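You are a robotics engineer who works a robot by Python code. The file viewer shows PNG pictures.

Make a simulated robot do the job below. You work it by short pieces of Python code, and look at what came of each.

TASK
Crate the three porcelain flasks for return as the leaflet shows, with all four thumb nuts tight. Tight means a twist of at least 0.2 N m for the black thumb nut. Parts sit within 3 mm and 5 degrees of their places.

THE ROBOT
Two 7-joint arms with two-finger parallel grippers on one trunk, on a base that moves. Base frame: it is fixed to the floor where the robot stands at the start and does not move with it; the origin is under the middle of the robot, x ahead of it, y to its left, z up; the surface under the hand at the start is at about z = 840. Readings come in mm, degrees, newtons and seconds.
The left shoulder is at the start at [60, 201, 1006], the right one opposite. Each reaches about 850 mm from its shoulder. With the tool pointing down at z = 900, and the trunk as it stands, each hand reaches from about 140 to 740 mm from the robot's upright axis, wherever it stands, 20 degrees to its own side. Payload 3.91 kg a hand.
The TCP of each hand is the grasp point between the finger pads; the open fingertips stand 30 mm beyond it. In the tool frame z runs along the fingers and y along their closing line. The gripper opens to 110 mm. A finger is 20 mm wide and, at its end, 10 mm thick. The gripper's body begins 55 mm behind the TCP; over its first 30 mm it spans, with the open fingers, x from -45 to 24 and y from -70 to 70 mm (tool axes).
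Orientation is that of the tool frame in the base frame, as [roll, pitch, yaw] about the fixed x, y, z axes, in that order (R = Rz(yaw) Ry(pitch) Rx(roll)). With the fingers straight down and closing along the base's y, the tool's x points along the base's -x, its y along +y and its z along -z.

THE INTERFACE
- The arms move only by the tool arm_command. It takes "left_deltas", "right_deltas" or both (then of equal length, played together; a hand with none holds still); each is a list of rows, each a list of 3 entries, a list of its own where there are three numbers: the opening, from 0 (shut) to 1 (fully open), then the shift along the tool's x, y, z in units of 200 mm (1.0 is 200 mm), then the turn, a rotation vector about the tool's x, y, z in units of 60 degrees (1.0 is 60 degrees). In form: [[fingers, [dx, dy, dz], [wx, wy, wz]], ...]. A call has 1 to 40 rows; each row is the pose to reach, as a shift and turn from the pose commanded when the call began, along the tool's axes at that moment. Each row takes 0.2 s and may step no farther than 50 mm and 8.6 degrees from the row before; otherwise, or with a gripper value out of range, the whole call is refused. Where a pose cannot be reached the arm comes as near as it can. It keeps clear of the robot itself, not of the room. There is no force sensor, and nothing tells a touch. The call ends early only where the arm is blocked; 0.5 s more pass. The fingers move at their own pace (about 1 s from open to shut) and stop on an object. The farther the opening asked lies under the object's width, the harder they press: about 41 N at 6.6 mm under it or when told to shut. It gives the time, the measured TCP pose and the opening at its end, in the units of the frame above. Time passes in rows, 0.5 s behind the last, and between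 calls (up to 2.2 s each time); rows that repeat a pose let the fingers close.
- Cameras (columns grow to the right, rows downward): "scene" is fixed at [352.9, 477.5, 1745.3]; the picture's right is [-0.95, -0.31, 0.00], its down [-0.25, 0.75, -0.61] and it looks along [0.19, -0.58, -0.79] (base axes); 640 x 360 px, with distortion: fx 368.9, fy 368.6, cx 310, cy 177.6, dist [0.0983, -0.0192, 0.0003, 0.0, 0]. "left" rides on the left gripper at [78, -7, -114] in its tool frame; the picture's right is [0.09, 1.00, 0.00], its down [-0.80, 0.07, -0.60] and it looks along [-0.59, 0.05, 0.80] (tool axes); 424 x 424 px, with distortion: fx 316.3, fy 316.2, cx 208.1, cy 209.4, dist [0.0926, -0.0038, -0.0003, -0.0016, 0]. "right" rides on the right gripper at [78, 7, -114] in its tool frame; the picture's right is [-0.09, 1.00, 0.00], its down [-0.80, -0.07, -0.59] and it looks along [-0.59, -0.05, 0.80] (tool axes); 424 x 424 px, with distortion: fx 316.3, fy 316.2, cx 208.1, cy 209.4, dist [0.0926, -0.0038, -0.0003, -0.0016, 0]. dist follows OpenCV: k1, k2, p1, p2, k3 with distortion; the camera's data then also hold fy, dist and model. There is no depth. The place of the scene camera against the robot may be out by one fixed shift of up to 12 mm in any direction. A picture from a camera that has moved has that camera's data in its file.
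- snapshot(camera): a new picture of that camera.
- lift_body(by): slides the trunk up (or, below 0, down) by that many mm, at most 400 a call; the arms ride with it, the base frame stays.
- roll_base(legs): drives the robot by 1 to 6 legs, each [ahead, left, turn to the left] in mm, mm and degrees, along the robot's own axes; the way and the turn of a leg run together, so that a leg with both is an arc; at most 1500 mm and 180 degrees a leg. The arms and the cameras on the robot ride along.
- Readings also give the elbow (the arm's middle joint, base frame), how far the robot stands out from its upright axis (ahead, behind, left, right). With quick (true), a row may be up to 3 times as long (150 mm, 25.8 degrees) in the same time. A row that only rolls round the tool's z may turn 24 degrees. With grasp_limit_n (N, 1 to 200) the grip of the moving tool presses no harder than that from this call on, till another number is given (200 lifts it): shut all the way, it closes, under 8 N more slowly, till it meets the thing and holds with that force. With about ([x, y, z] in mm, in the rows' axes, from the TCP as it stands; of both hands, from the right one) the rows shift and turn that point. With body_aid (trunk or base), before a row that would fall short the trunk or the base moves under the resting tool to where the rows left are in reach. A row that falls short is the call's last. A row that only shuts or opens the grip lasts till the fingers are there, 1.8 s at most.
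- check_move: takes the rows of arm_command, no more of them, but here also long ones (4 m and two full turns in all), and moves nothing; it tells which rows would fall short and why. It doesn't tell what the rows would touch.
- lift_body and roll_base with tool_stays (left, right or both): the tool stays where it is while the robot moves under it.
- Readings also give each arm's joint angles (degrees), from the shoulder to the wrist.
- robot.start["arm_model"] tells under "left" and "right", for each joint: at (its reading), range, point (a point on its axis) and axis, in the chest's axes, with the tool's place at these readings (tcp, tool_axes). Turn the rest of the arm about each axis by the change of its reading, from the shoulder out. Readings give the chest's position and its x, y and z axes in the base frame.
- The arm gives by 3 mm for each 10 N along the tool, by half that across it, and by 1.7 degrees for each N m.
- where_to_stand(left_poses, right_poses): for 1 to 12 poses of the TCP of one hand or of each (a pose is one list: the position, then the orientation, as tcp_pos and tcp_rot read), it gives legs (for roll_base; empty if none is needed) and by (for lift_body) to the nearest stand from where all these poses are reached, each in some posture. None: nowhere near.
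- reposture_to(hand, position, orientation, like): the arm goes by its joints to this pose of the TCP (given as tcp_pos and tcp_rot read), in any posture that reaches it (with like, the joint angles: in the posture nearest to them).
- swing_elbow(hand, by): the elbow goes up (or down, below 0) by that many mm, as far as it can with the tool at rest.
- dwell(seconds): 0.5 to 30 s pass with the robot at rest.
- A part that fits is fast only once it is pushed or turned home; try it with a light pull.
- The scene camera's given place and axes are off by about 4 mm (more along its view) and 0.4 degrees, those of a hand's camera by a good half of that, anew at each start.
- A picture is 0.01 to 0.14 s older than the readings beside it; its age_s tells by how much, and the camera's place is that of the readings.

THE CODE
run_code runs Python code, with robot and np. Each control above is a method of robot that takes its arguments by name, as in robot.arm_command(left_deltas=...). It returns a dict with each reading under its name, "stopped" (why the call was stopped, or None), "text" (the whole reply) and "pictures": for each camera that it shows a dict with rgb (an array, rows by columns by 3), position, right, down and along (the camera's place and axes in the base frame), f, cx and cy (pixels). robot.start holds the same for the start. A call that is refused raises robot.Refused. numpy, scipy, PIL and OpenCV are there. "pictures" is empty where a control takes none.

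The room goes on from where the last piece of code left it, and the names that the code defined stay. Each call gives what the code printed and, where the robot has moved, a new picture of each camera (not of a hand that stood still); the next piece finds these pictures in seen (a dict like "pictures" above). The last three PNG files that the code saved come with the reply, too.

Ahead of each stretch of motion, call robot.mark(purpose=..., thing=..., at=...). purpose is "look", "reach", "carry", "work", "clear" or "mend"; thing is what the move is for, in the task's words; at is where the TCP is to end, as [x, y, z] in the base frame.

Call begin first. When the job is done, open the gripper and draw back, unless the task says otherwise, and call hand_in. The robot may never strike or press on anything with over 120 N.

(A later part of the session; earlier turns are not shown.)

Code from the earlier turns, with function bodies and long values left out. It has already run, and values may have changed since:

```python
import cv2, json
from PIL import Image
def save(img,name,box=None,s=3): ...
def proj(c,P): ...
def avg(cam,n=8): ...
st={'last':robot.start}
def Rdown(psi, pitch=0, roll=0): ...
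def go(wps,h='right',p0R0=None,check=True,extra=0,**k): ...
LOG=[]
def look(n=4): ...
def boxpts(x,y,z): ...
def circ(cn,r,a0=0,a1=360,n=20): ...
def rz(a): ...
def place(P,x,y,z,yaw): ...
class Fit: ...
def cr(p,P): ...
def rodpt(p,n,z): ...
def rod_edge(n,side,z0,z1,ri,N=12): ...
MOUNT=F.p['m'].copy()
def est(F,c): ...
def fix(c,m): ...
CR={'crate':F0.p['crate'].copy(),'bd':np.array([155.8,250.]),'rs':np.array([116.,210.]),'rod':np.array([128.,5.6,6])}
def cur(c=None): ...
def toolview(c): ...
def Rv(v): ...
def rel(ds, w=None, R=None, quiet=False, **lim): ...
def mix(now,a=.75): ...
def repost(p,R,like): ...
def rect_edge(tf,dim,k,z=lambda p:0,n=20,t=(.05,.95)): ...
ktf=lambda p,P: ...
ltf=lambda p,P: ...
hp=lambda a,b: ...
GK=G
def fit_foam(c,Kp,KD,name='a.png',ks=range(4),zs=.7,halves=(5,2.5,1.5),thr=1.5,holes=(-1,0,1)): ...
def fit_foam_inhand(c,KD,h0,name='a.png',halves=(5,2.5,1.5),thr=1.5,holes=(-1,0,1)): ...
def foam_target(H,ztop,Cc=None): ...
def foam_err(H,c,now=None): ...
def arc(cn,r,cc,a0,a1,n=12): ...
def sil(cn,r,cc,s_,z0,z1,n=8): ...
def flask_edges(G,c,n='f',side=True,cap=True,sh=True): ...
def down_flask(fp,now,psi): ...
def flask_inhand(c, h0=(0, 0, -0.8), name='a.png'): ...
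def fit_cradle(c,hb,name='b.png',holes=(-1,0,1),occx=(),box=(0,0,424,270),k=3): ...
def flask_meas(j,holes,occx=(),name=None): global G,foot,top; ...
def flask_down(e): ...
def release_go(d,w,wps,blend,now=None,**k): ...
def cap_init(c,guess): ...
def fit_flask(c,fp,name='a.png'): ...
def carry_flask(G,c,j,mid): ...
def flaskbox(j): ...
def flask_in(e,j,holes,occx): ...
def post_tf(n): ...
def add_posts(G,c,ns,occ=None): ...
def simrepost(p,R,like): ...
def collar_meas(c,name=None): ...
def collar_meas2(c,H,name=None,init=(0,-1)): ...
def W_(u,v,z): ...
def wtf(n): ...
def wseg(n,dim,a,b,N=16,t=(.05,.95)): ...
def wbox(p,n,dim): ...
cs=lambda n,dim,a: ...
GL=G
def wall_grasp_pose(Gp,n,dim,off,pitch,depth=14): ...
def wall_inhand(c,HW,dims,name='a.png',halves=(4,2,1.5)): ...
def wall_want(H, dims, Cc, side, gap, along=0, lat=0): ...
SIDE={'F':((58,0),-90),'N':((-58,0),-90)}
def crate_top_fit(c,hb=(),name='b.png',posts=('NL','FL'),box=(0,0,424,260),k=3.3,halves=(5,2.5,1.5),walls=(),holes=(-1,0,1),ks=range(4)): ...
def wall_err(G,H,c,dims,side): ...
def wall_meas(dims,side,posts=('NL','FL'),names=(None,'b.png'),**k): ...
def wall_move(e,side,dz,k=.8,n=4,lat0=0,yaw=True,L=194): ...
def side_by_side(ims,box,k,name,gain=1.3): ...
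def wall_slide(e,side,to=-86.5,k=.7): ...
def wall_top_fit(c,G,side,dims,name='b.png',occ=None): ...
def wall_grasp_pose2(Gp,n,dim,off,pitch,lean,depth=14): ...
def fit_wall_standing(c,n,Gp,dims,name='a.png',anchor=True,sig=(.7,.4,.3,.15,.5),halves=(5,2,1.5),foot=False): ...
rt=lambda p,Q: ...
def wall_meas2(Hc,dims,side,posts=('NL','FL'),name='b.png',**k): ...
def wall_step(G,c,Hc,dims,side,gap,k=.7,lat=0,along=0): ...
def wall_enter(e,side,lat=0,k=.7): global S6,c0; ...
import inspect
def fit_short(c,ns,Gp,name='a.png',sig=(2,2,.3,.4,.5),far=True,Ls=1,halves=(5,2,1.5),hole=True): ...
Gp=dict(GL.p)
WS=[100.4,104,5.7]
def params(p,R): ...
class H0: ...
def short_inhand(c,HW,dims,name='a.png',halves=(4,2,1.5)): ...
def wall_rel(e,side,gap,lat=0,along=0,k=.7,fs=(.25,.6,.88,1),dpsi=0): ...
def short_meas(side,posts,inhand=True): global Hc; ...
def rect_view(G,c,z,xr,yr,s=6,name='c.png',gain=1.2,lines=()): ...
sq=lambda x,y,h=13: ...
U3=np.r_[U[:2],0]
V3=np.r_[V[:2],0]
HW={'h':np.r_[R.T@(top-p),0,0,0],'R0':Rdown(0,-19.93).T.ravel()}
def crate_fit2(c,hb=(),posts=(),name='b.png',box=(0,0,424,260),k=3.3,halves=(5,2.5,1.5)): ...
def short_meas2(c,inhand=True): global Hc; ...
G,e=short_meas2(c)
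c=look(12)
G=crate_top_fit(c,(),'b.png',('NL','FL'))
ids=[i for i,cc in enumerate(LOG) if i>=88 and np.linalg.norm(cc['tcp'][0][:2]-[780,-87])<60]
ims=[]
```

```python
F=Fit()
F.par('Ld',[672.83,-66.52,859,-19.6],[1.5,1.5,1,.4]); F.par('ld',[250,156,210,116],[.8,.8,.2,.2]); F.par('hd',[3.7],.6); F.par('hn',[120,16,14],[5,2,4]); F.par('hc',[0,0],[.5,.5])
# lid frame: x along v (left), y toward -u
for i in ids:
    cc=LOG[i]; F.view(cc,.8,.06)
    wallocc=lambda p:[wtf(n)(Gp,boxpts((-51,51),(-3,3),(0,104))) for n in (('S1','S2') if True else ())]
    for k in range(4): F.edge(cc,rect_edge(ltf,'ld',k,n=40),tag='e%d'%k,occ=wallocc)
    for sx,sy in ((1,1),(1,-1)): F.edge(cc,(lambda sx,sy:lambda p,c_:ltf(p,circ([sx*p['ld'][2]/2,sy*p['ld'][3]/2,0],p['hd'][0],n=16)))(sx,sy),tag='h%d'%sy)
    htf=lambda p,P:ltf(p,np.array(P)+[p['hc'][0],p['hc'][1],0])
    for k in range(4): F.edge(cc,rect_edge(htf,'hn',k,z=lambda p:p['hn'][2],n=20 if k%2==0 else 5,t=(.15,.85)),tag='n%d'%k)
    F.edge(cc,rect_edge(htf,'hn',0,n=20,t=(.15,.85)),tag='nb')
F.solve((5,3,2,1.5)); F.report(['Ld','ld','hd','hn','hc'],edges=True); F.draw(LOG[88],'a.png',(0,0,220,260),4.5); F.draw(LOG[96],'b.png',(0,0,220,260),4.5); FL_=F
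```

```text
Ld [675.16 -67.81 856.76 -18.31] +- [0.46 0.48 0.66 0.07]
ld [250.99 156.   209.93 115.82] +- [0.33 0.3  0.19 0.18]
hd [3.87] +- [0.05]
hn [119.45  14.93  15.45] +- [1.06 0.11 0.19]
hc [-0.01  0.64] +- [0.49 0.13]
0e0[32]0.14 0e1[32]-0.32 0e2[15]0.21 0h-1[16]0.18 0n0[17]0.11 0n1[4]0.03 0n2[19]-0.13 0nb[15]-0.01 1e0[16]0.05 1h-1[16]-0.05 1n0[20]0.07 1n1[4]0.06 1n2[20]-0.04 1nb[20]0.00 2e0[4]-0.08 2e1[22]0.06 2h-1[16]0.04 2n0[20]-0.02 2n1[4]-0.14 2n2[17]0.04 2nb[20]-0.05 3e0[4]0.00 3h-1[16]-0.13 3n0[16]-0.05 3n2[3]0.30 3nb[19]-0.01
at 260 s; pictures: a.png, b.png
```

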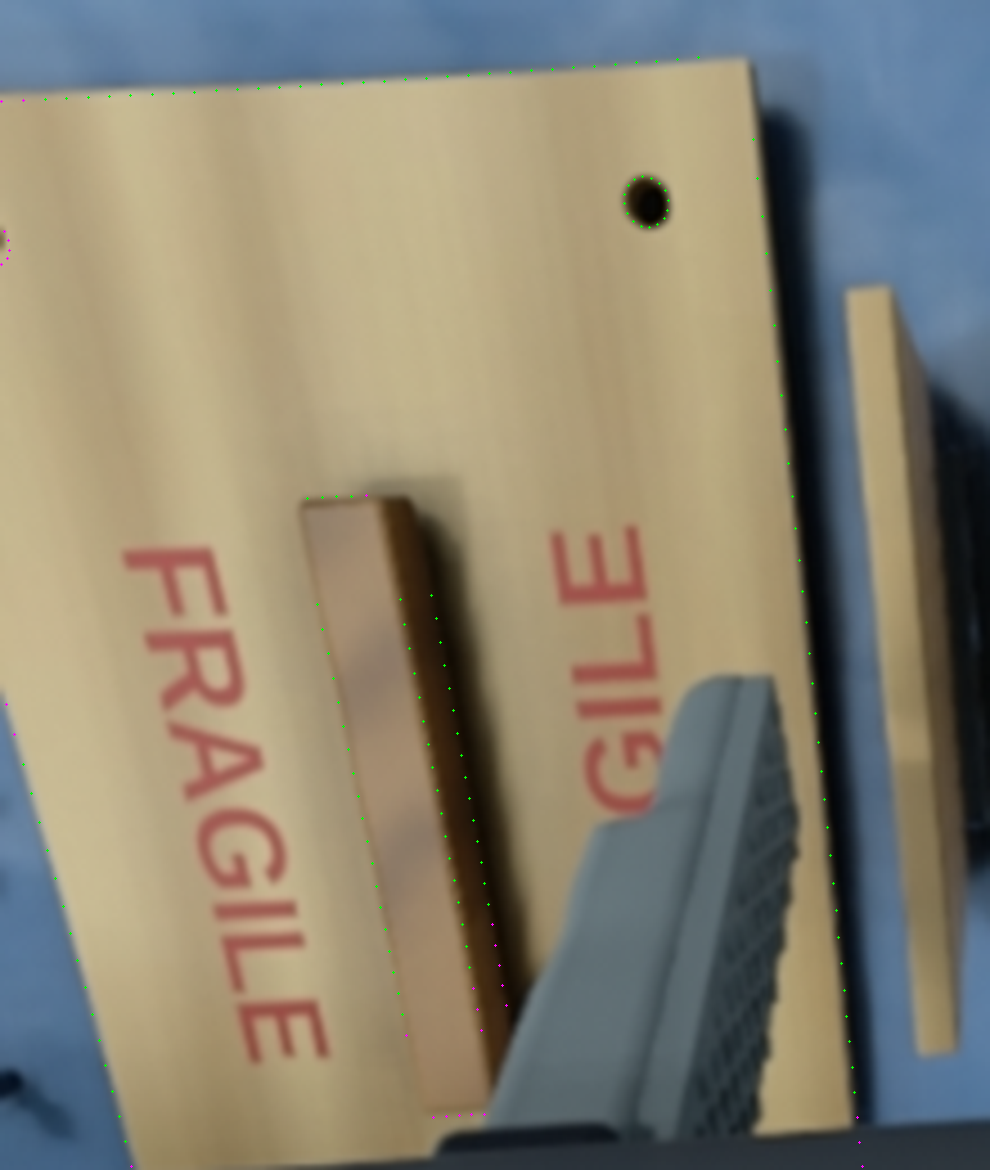

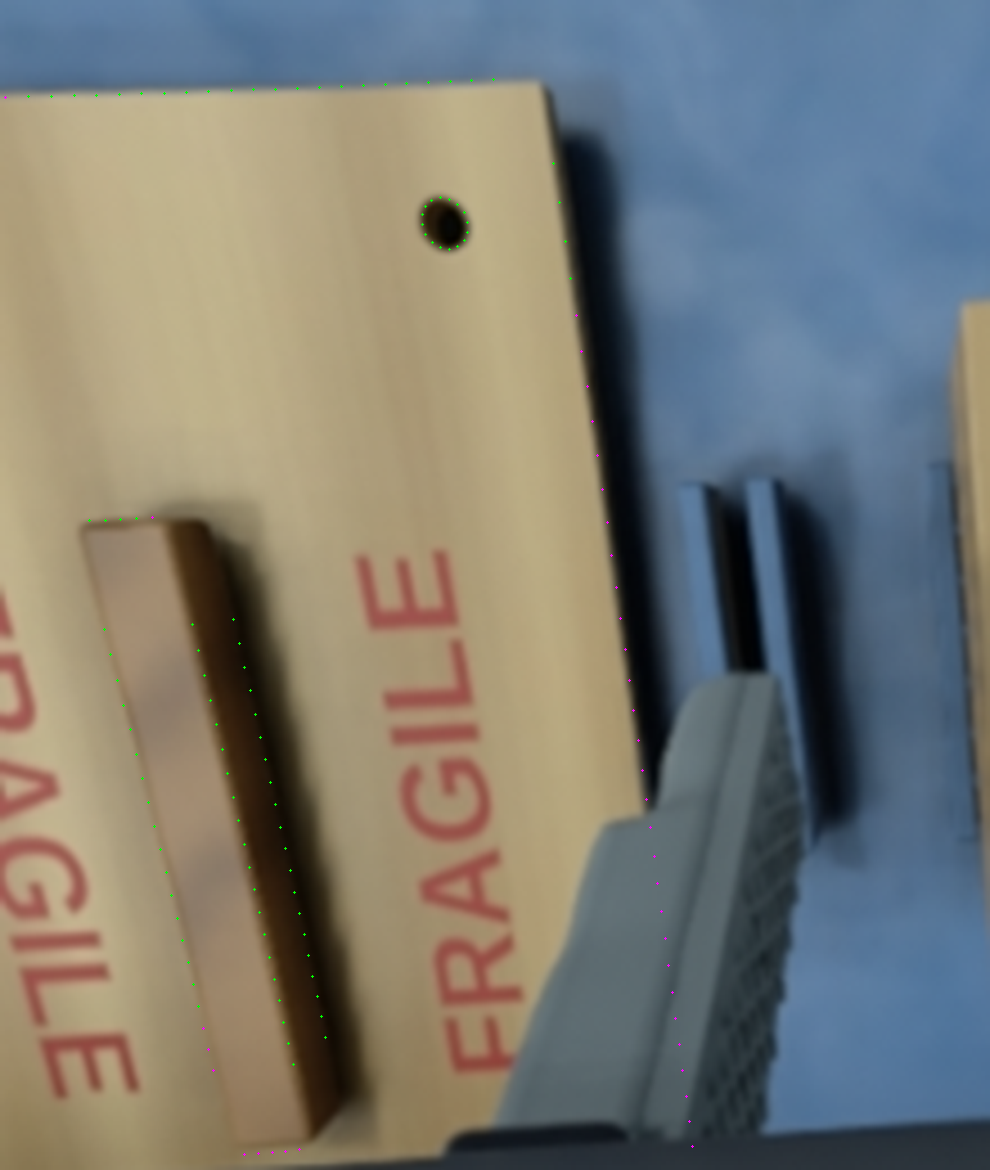

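```python
LD=np.array([673.6,-66.9,858.5,-19.1])
def lid_grasp(LD,pitch=-20,tipz=5.5):
    R=Rdown(LD[3]-90,pitch); tip=np.r_[LD[:2],LD[2]+tipz]; return tip-30*R[:,2],R
pg,Rg=lid_grasp(LD); xg=params(pg,Rg); print(xg)
robot.mark(purpose='reach',thing='lid',at=[float(a) for a in xg[:3].round()])
go([[540,-215,1065,-138,-20,0,40],[xg[0]-6,xg[1]-6,1010,*xg[3:],40],[xg[0],xg[1],xg[2]+62,*xg[3:],40]],p0R0=cur(),blend=[100,30],extra=1)
c=look(8); save(c['rgb'],'b.png',(0,0,424,260),3)
S0=avg('scene',24)
def lid_edges(F,cc,tf,holes=True):
    for k in range(4): F.edge(cc,rect_edge(tf,'ld',k,n=40),tag='e%d'%k)
    if holes:
        for sx,sy in ((1,1),(1,-1)): F.edge(cc,(lambda sx,sy:lambda p,c_:tf(p,circ([sx*p['ld'][2]/2,sy*p['ld'][3]/2,0],p['hd'][0],n=16)))(sx,sy),tag='h%d'%sy)
    for k in range(4): F.edge(cc,rect_edge(tf,'hn',k,z=lambda p:p['hn'][2],n=20 if k%2==0 else 5,t=(.08,.92) if k%2==0 else (.2,.8)),tag='n%d'%k,grow=2)
F=Fit(); F.view(c,.8,.06); F.par('Ld',LD,[1.5,1.5,1,.6]); F.par('ld',[250,156,210,116],[.5,.5,.1,.1]); F.par('hd',[3.87],.1); F.par('hn',[120,16,15],[2,1,2])
lid_edges(F,c,ltf); F.solve((6,3,2,1.5)); F.report(edges=True); F.draw(c,'a.png',(0,0,424,260),3.3)
```

```text
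[ 670.24  -76.6   892.19 -109.1   -20.      0.  ]
right t 264.1 p [671.1 -76.3 955.5] psi -109.10 z-axis [ 6.41 18.52] w 39.4 q [-73.0, -39.8, -109.4, 98.5, -41.7, 50.0, 125.5] stopped None chest [57.4, 77.3, 1116.6]
cam-derived [ 669.83  -75.92  956.56 -109.11  -19.92    0.15] read [ 671.1  -76.3  955.5 -109.1  -20.     0. ]
e0 [-0.1   0.18 -0.29 -0.02 -0.01 -0.  ] +- [0.71 0.71 0.68 0.06 0.06 0.06]
Ld [674.02 -66.74 857.98 -19.03] +- [0.74 0.74 0.75 0.12]
ld [250.   155.87 210.   116.  ] +- [0.5  0.43 0.1  0.1 ]
hd [3.87] +- [0.1]
hn [118.88  15.95  14.71] +- [0.94 0.19 1.63]
0e0[22]-0.13 0e2[20]0.11 0n0[20]0.05 0n1[5]0.02 0n2[13]-0.06 0n3[5]-0.00
at 264 s; pictures: scene, right, b.png, a.png
```

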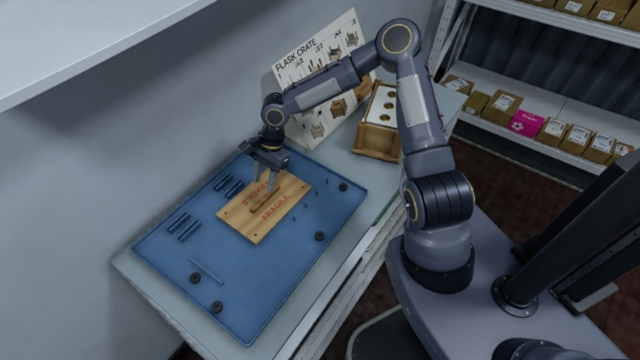

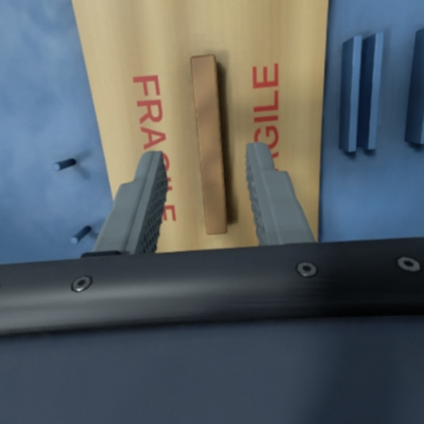

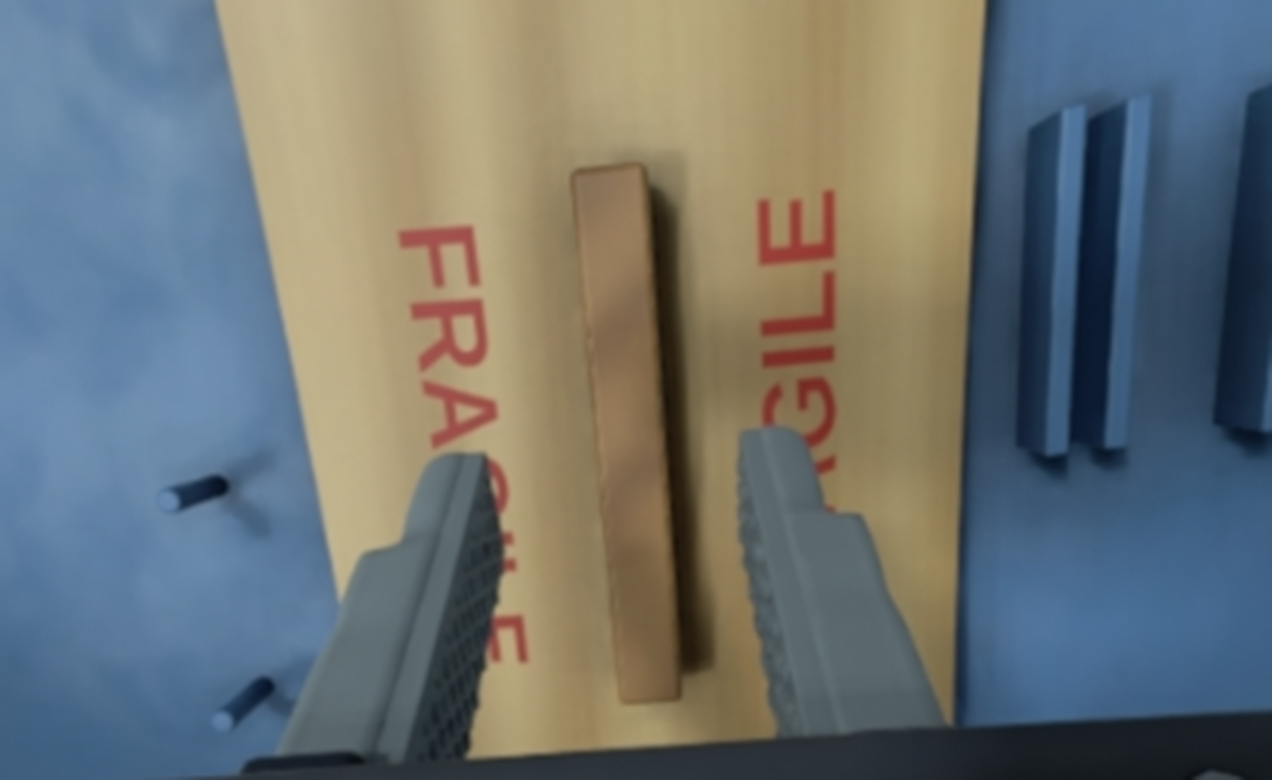

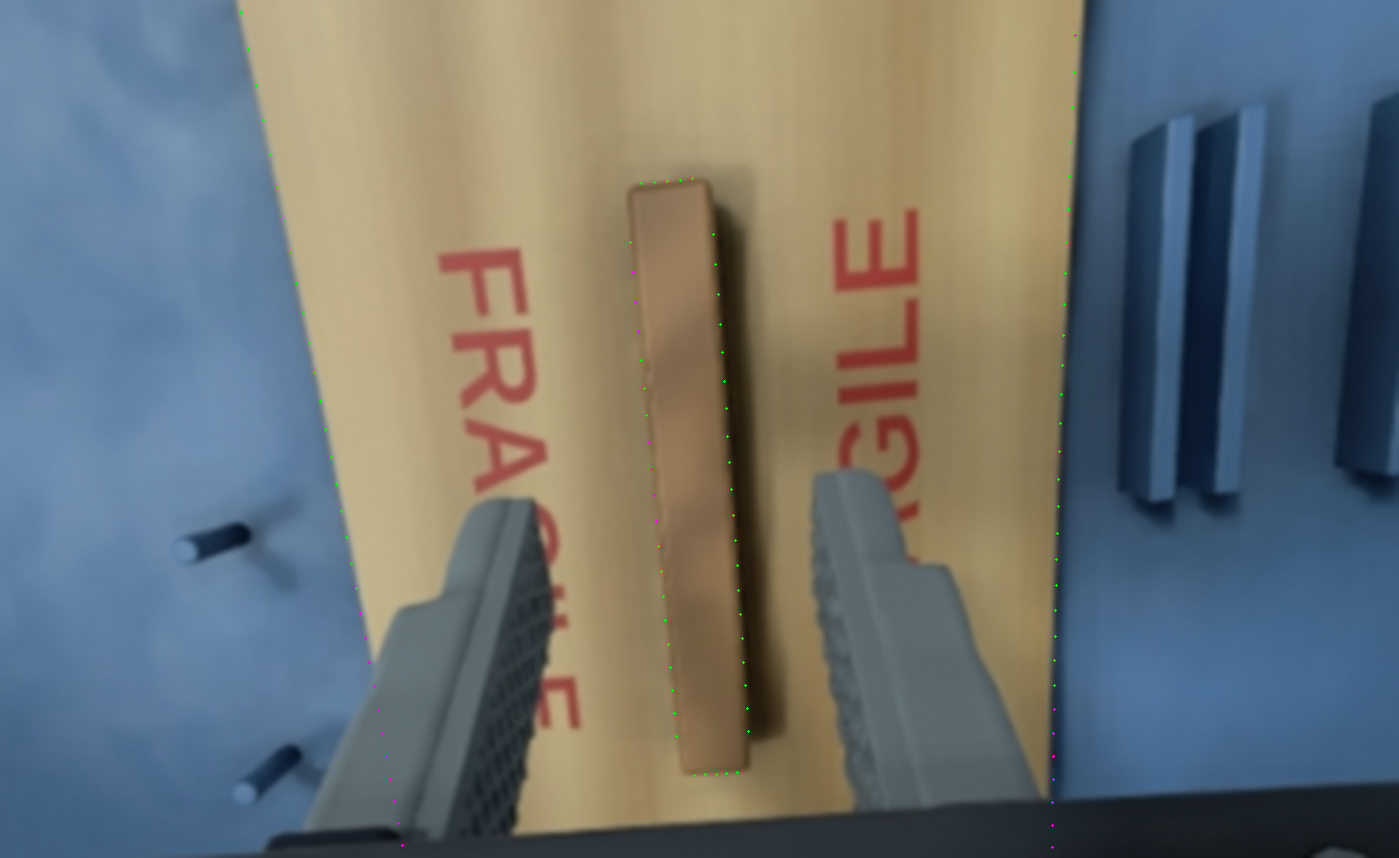

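```python
LD=F.p['Ld'].copy(); LD[2]=858.2; cL0=c
pg,Rg=lid_grasp(LD,tipz=5.6); xg=params(pg,Rg); print(xg,params(*est(F,c)),st['cmd'])
go([[*xg[:2],xg[2]+25,*xg[3:],34],[*xg,30]],p0R0=mix(est(F,c),.6),blend=8,v=20)
c=look(8); cL1=c
F=Fit(); F.par('Ld',LD,[1.5,1.5,1,.6]); F.par('ld',[250,156,210,116],[.3,.3,.1,.1]); F.par('hd',[3.87],.1); F.par('hn',[119.5,16,14],[1,.5,2])
for cc in (cL0,cL1): F.view(cc,.8,.06); lid_edges(F,cc,ltf)
F.solve((4,2,1.5)); F.report(edges=True); F.draw(c,'a.png',(0,0,424,260),3.3)
pg,Rg=lid_grasp(F.p['Ld'],tipz=5.6); p,R=est(F,c); print('want',params(pg,Rg),'is',params(p,R),'err',rz(LD[3]-90).T@(p-pg))
```

```text
[ 670.68  -76.44  891.99 -109.03  -20.      0.  ] [ 669.67  -76.    956.9  -109.12  -19.9     0.14] [ 670.24  -76.6   954.19 -109.1   -20.      0.     40.  ]
right t 265.6 p [671.2 -73.6 891.9] psi -109.20 z-axis [ 6.22 18.48] w 29.8 q [-78.1, -46.4, -117.7, 98.4, -48.0, 43.5, 127.2] stopped None chest [57.4, 77.2, 1116.6]
cam-derived [ 669.87  -72.97  891.72 -109.14  -19.88   -0.23] read [ 671.2  -73.6  891.9 -109.2  -19.9   -0.2]
Ld [673.97 -66.71 857.29 -18.91] +- [0.55 0.55 0.57 0.09]
ld [250.   155.91 210.   116.  ] +- [0.3  0.28 0.1  0.1 ]
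hd [3.87] +- [0.1]
hn [119.42  15.99  14.12] +- [0.63 0.14 1.12]
e0 [-0.12  0.   -0.05 -0.02 -0.01 -0.01] +- [0.55 0.55 0.54 0.06 0.06 0.06]
e1 [ 0.12  0.16 -0.52 -0.03 -0.    0.01] +- [0.55 0.55 0.52 0.06 0.05 0.06]
0e0[19]-0.22 0e2[20]0.07 0n0[20]0.01 0n1[5]0.01 0n2[13]-0.04 0n3[5]-0.00 1e0[13]-0.03 1e2[17]0.18 1n0[17]0.13 1n1[5]0.02 1n2[12]0.05
want [ 670.64  -76.42  891.08 -108.91  -20.      0.  ] is [ 669.97  -73.09  892.28 -109.15  -19.86   -0.23] err [-2.93 -1.72  1.2 ]
at 266 s; pictures: scene, right, a.png
```

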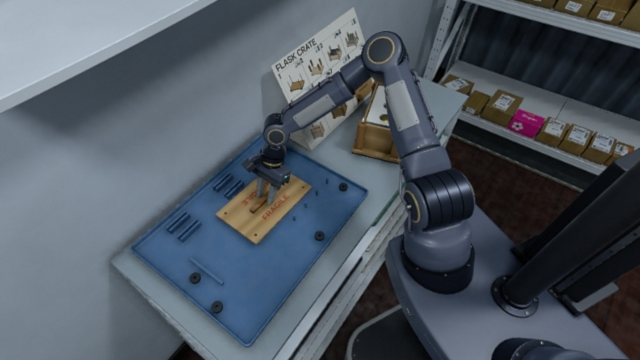

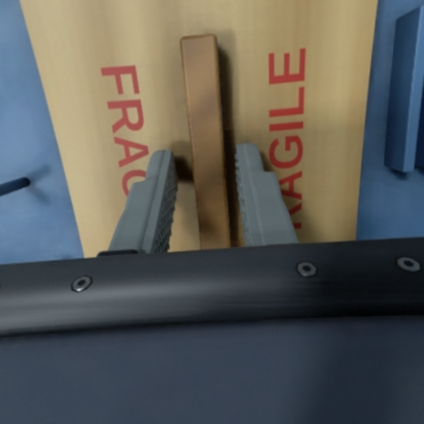

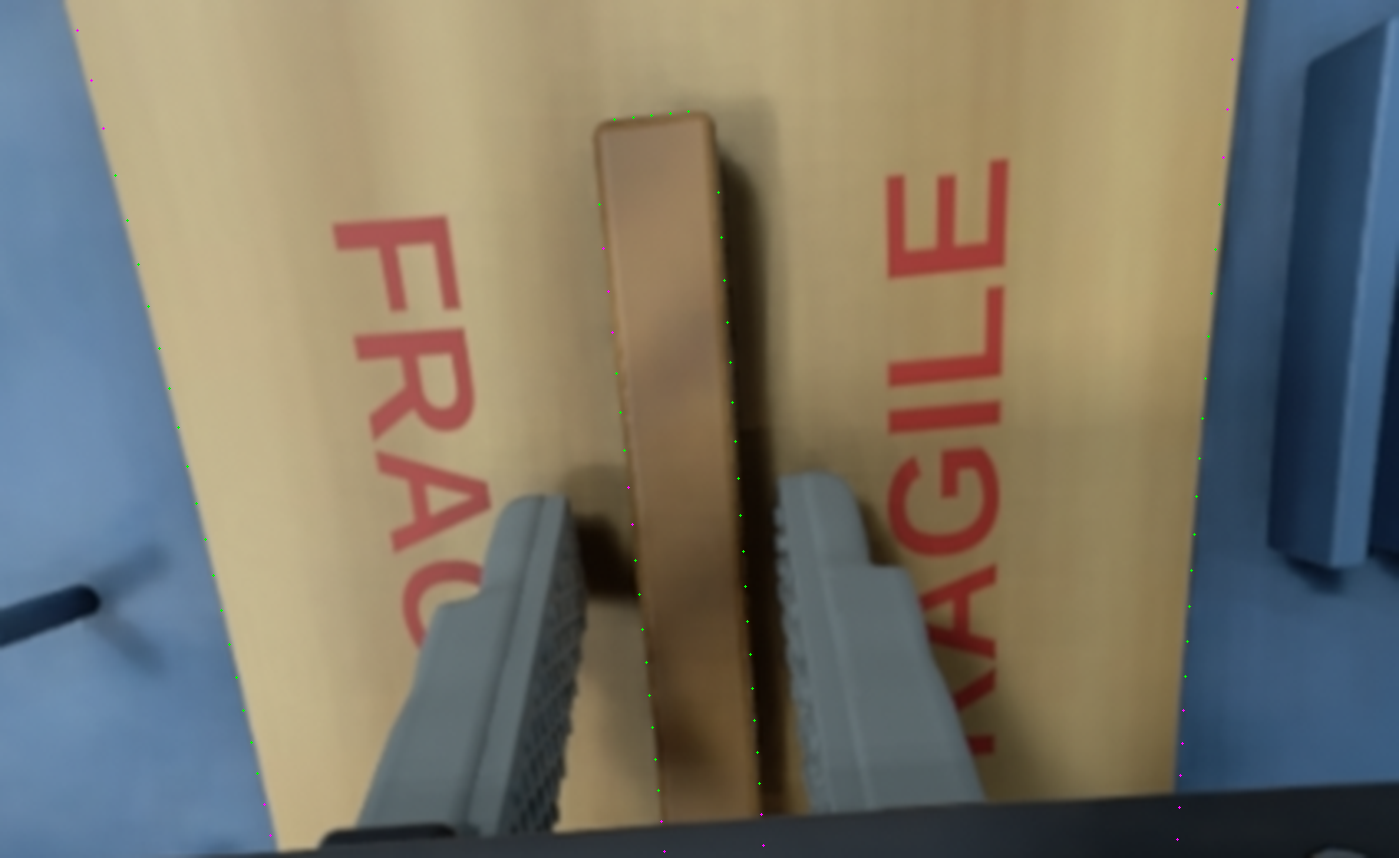

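```python
ltf2=lambda p,P:place(np.array(P,float)@Rv([p['lt'][0],p['lt'][1],0]).T@rz(90).T,*p['Ld'])
F=Fit(); F.par('Ld',LD,[1.5,1.5,1.5,.6]); F.par('lt',[0,-1],[1,1.5]); F.par('ld',[250,156,210,116],[.3,.3,.1,.1]); F.par('hd',[3.87],.1); F.par('hn',[119.5,16,14],[1,.5,2])
for cc in (cL0,cL1): F.view(cc,.8,.06); lid_edges(F,cc,ltf2)
for i in (88,89,96,97):
    cc=LOG[i]; F.view(cc,.8,.06)
    for k in (1,2): F.edge(cc,rect_edge(ltf2,'ld',k,n=40),tag='e%d'%k)
    F.edge(cc,lambda p,c_:ltf2(p,circ([p['ld'][2]/2,-p['ld'][3]/2,0],p['hd'][0],n=16)),tag='h')
    F.edge(cc,rect_edge(ltf2,'hn',1,z=lambda p:p['hn'][2],n=5,t=(.2,.8)),tag='n1')
F.solve((5,3,2,1.5)); F.report(edges=True); F.draw(c,'a.png',(0,0,424,260),3.3); F.draw(LOG[88],'b.png',(0,0,220,260),4)
print(ltf2(F.p,[[105,58,0],[105,-58,0],[-105,0,0]]))
```

```text
Ld [674.45 -67.23 856.31 -19.15] +- [0.35 0.37 0.52 0.06]
lt [-0.18 -1.91] +- [0.1  0.14]
ld [249.78 156.01 210.02 116.01] +- [0.2  0.27 0.1  0.1 ]
hd [3.82] +- [0.04]
hn [120.08  15.95  14.35] +- [0.33 0.11 0.81]
e0 [ 0.42  0.09  0.46 -0.01 -0.   -0.03] +- [0.4  0.4  0.47 0.06 0.06 0.05]
e1 [ 0.72  0.18 -0.03 -0.01  0.03  0.04] +- [0.38 0.39 0.44 0.06 0.06 0.05]
e2 [-0.17 -0.31 -0.64  0.01 -0.01  0.  ] +- [0.43 0.44 0.5  0.06 0.05 0.05]
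e3 [-0.88 -0.31  0.06  0.   -0.02  0.  ] +- [0.42 0.45 0.62 0.06 0.06 0.06]
e4 [-0.28  0.94 -0.2  -0.02 -0.01 -0.02] +- [0.45 0.45 0.59 0.06 0.06 0.06]
e5 [ 0.03 -0.54 -0.2   0.01 -0.    0.01] +- [0.48 0.5  0.7  0.06 0.06 0.06]
0e0[22]-0.05 0e2[19]0.04 0n0[20]0.01 0n1[5]0.01 0n2[14]-0.17 0n3[5]-0.04 1e0[19]0.08 1e2[22]-0.04 1n0[16]-0.04 1n1[5]0.01 1n2[12]0.10 2e1[33]0.01 2e2[16]0.01 2h[16]0.15 2n1[4]0.03 3h[16]-0.03 3n1[4]0.09 4e1[22]0.04 4h[16]0.07 4n1[4]-0.11 5h[16]-0.08
[[ 654.09   50.93  859.62]
 [ 763.66   12.87  859.99]
 [ 640.03 -166.37  852.82]]
at 266 s; pictures: a.png, b.png
```

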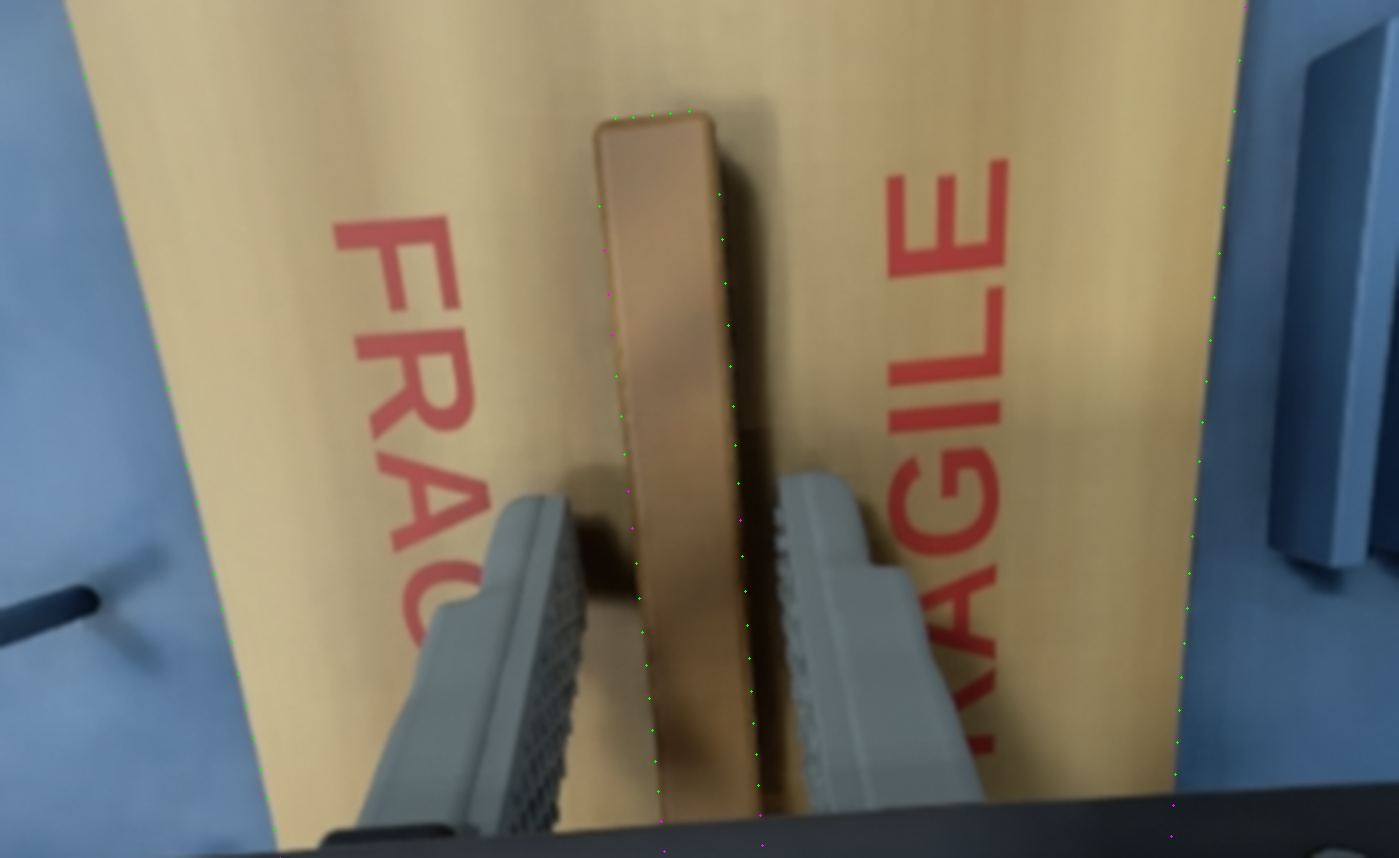

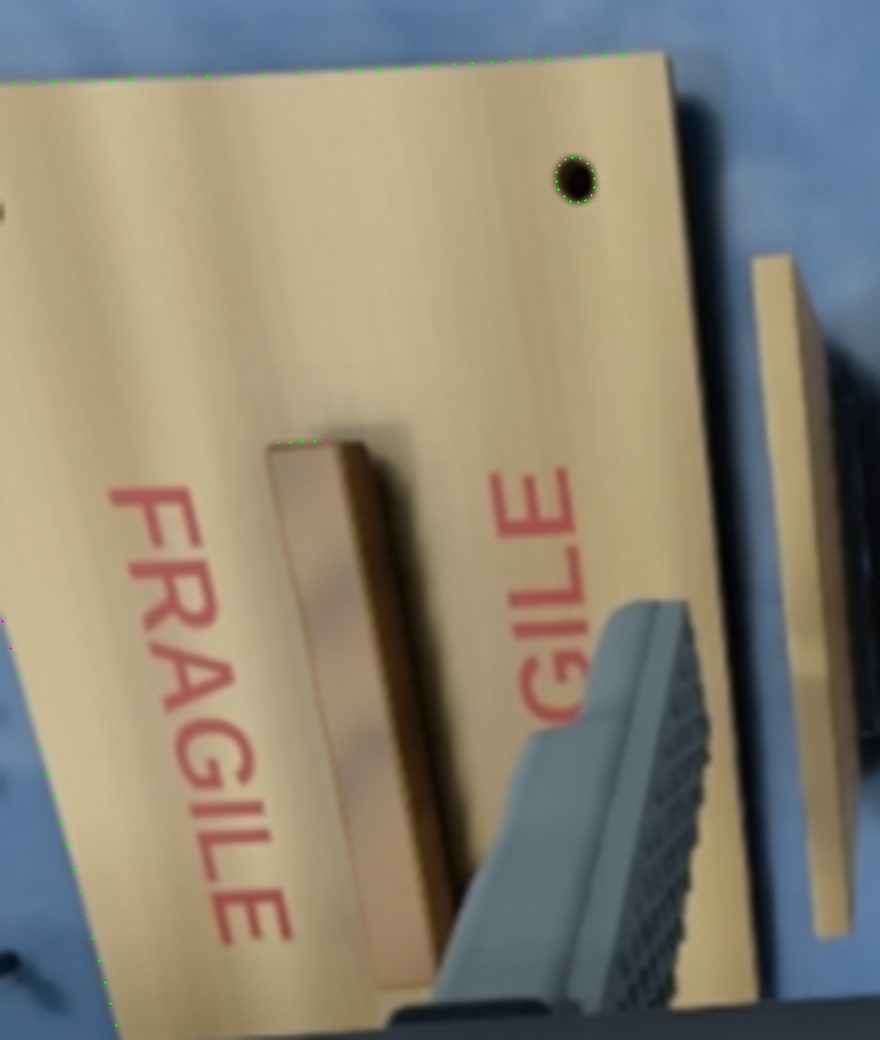

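```python
FL_=F; p,R=est(F,c); Rw=rz(F.p['Ld'][3]-90); ctr=ltf2(F.p,[[0,0,0]])[0]; print(Rw.T@(p+30*R[:,2]-ctr))
d=Rw@np.array([0,1.4,-2.4])
rel([d*.6,d,d],w=[25,19,0])
c=look(8)
LH={'h':R.T@(ctr-p),'R0':(R.T@rz(F.p['Ld'][3])@rz(90)@Rv([*F.p['lt'],0]))}
def lid_inhand(c,LH,name='a.png',sig=(1.5,2,2,1,1,1),halves=(7,3,1.5)):
    G=Fit(); t=toolview(c); G.view(t,0,0); G.par('d',np.zeros(6),sig)
    G.par('ld',[250,156,210,116],0); G.par('hn',[120.05,16,14.3],[.15,.1,.5])
    tf=lambda p,P:(np.array(P,float)@Rv(p['d'][3:]).T+p['d'][:3])@LH['R0'].T+LH['h']
    lid_edges(G,t,tf,holes=False); G.solve(halves); G.report(edges=True); G.tf=lambda P:tf(G.p,P)
    if name: G.draw(t,name,(0,0,424,260),3.3)
    return G
Hl=lid_inhand(c,LH)
```

```text
[-3.04 -1.77  7.25]
right t 266.8 p [673.  -74.8 889.6] psi -109.10 z-axis [ 6.19 18.49] w 15.4 q [-78.3, -46.9, -118.0, 97.9, -48.2, 43.4, 126.9] stopped None chest [57.5, 77.2, 1116.6]
cam-derived [ 672.67  -76.07  887.73 -109.11  -19.86   -0.17] read [ 673.   -74.8  889.6 -109.1  -19.9   -0.2]
d [ 0.69  1.66  3.22  0.18 -0.    0.14] +- [0.13 0.05 0.11 0.09 0.17 0.07]
hn [120.05  16.03  14.4 ] +- [0.15 0.08 0.47]
0e0[19]-0.00 0e2[22]0.01 0n0[6]-0.02 0n1[5]0.05 0n2[7]-0.06
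at 267 s; pictures: scene, right, a.png
```

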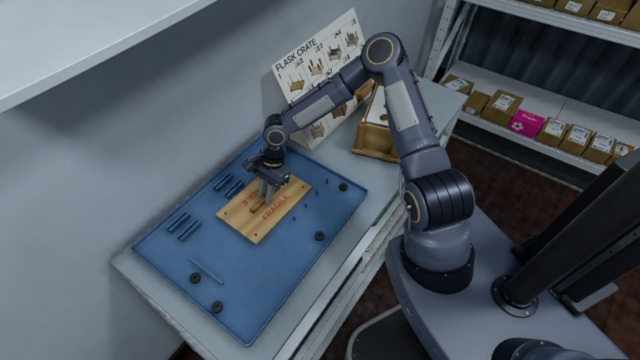

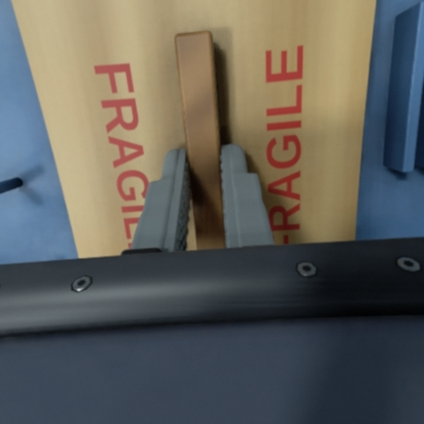

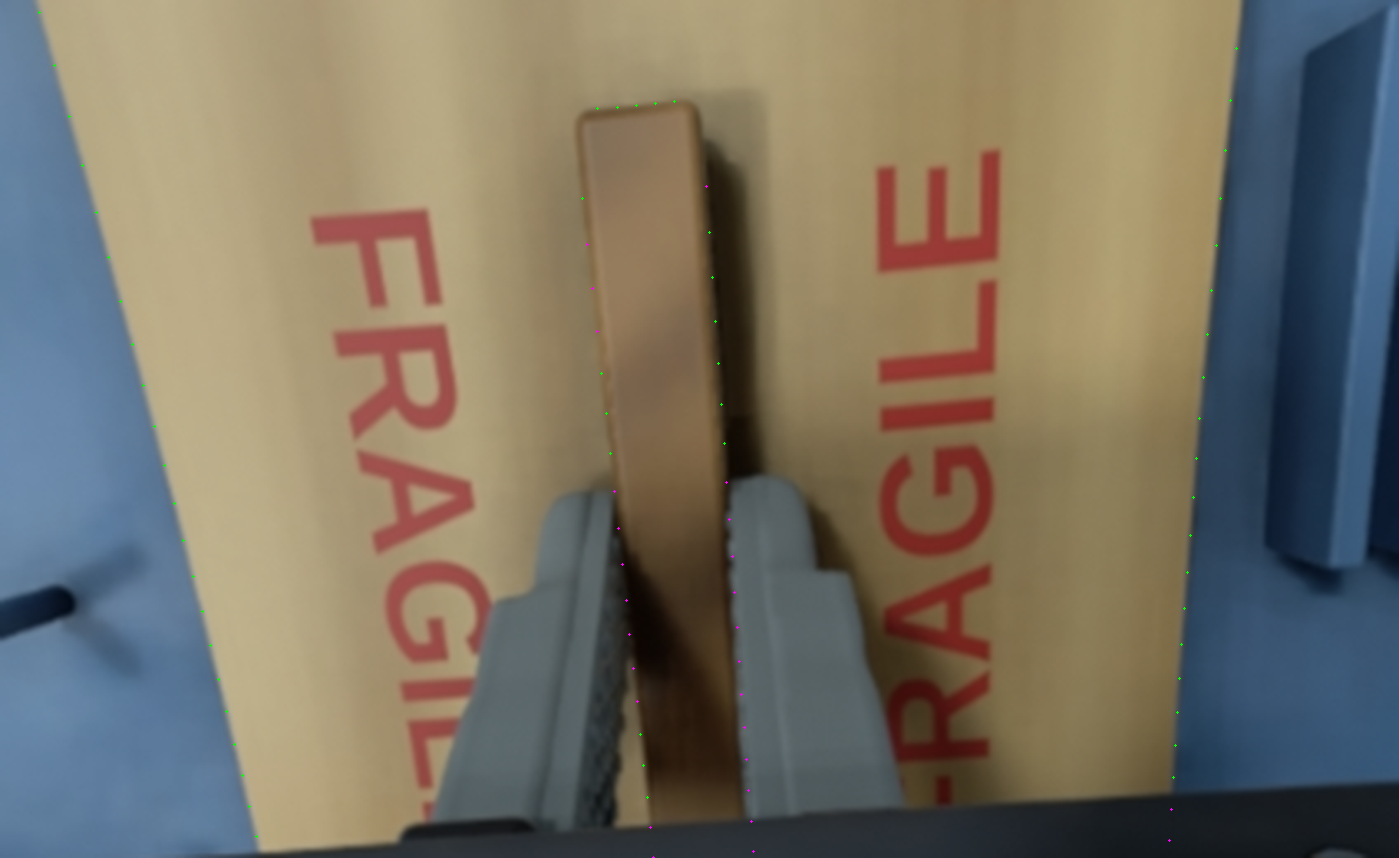

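```python
LT=8.0
CR['crate']=np.array([401.1,-456.7,864.85,-.53])
def lid_want(H,Cc,gap):
    O=H.tf([0,0,0]); Rh=np.c_[H.tf([1,0,0])-O,H.tf([0,1,0])-O,H.tf([0,0,1])-O]; R=rz(Cc[3]+90)@Rh.T
    return place([0,0,128+gap+LT],*Cc)-R@O,R
pw,Rw=lid_want(Hl,CR['crate'],20); xw=params(pw,Rw); print(xw)
x=params(*cur())
robot.mark(purpose='carry',thing='lid',at=[float(a) for a in (xw[:3]-[0,0,42]).round()])
mid=W_(575,50,1062); mid=np.ravel(mid)
go([[x[0],x[1],x[2]+20,*x[3:],0],[x[0]-5,x[1],975,*x[3:],0],[*mid,-105,xw[4],0,0],[xw[0]+8,xw[1]+45,1072,*xw[3:],0],[*xw,0]],p0R0=cur(),blend=[5,45,90,25],v=36,extra=1)
c=look(8); Hl=lid_inhand(c,LH); S=avg('scene',16); save(S['rgb'],'b.png',(330,40,450,180),7)
```

```text
[ 401.02 -463.37 1053.32  -90.67  -17.97   -0.19]
right t 271.4 p [ 402.6 -463.7 1052.4] psi -90.50 z-axis [ 0.25 17.61] w 15.4 q [-20.7, -56.5, -83.2, 66.3, -48.2, 99.7, 50.4] stopped None chest [55.5, 77.1, 1117.0]
cam-derived [ 401.83 -463.42 1051.07  -90.49  -17.75    0.03] read [ 402.6 -463.7 1052.4  -90.5  -17.9    0.1]
d [ 0.71  1.02  3.1   1.32 -0.02  0.16] +- [0.13 0.08 0.12 0.12 0.18 0.08]
hn [120.05  16.04  14.42] +- [0.15 0.1  0.49]
0e0[19]0.03 0e2[20]0.02 0n0[1]-0.63 0n1[5]0.04 0n2[8]-0.06
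at 271 s; pictures: scene, right, a.png, b.png
```

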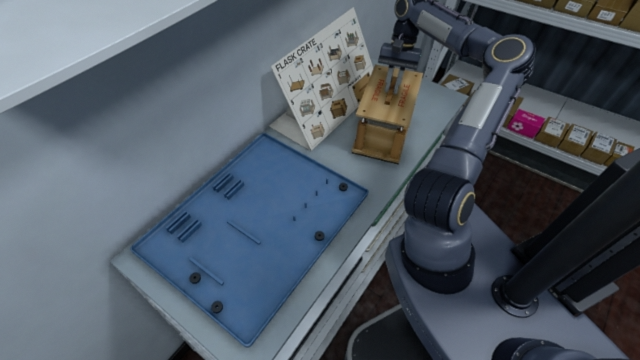

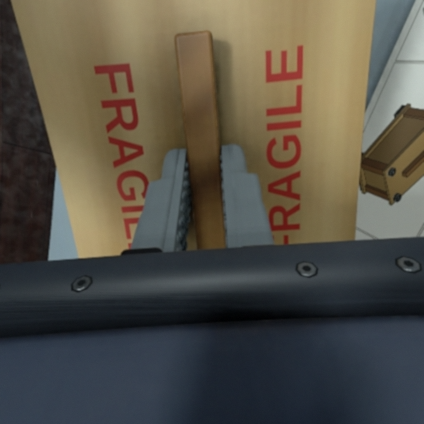

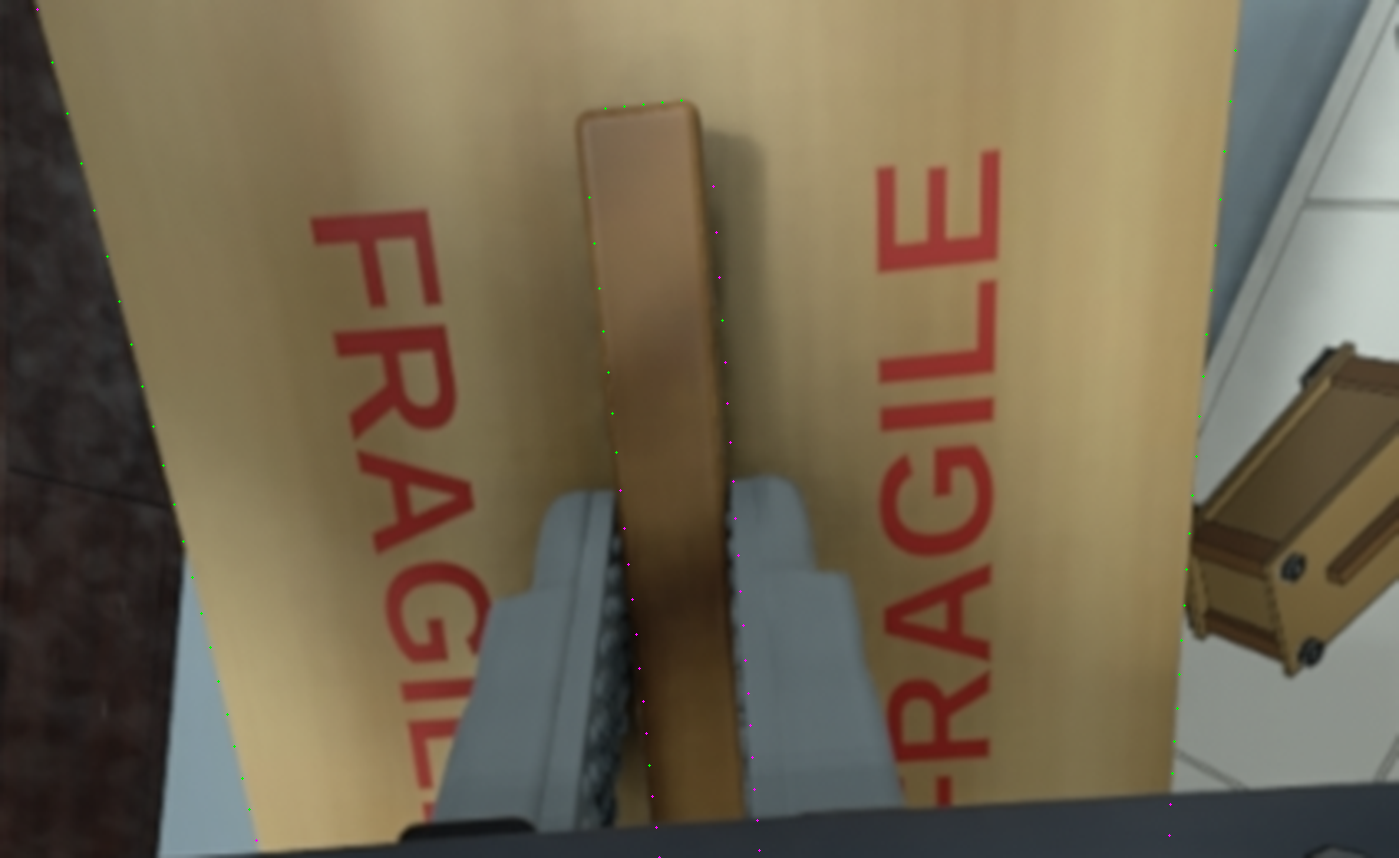

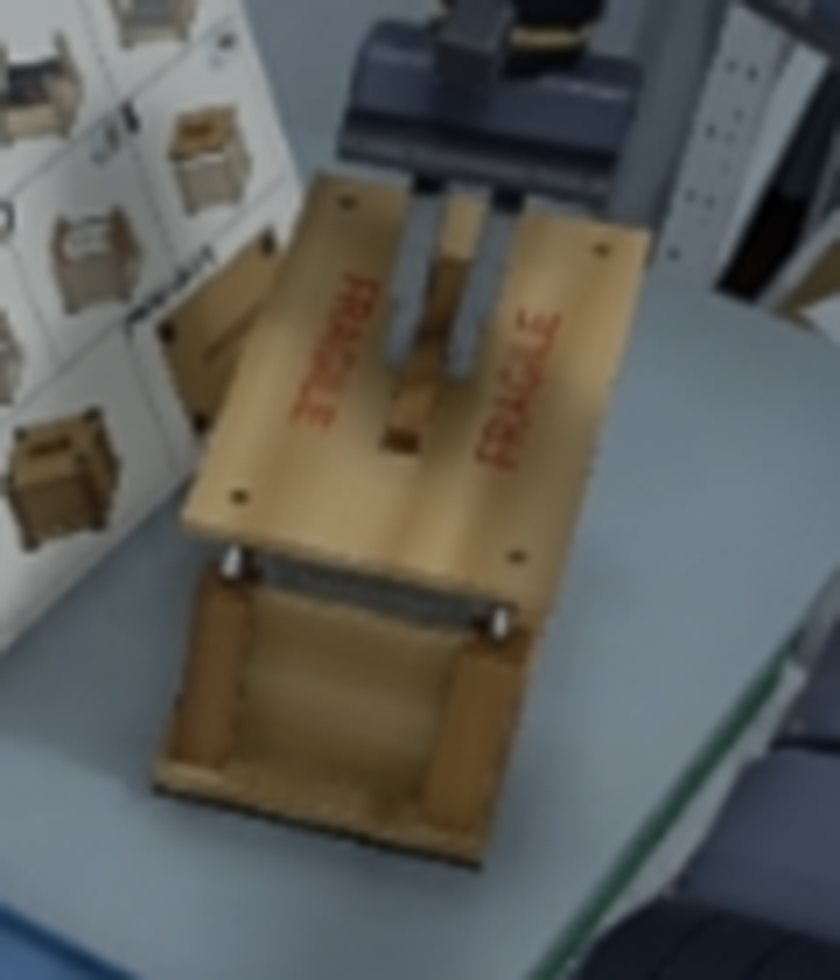

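```python
class HL:
    d=np.array([0.7,1.66,3.2,0.18,0,0.14])
    def tf(s,P): return (np.array(P,float)@Rv(s.d[3:]).T+s.d[:3])@LH['R0'].T+LH['h']
Hl=HL()
a=LOG[-2]['rgb'].astype(np.float32); b=LOG[-1]['rgb'].astype(np.float32)
def red(im): r=(im[...,0]-im[...,1])/(im.sum(2)+1); return r.astype(np.float32)
for box in ((88,55,150,175),(258,40,312,160)):
    A=red(a)[box[1]:box[3],box[0]:box[2]]; Bq=red(b)[box[1]:box[3],box[0]:box[2]]
    print(cv2.findTransformECC(A,Bq,np.eye(2,3,dtype=np.float32),cv2.MOTION_TRANSLATION,(3,100,1e-6),None,3)[1][:,2])
def leaf(a_,b_): # a along V, b up the sheet
    th=np.arctan2(90,180); return (675+b_*np.sin(th))[...,None]*U3+a_[...,None]*V3+(840+b_*np.cos(th))[...,None]*np.array([0,0,1.])
def leafimg(cc,raw,ar=(-180,-430),br=(-10,110),s=3):
    A_,B_=np.meshgrid(np.arange(ar[0],ar[1],-1/s),np.arange(br[1],br[0],-1/s)); u=proj(cc,leaf(A_,B_).reshape(-1,3)).astype(np.float32)
    return cv2.remap(raw['rgb'],u[:,0].reshape(A_.shape),u[:,1].reshape(A_.shape),cv2.INTER_CUBIC)
ims=[leafimg(fix(LOG[i],MOUNT),LOG[i]) for i in (len(LOG)-1,74,76,78,87,95)]
Image.fromarray(np.concatenate([np.concatenate(ims[:3],0),np.concatenate(ims[3:],0)],1)).save('a.png')
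```

```text
[-0.1   0.11]
[-0.05  0.02]
at 271 s; pictures: a.png
```

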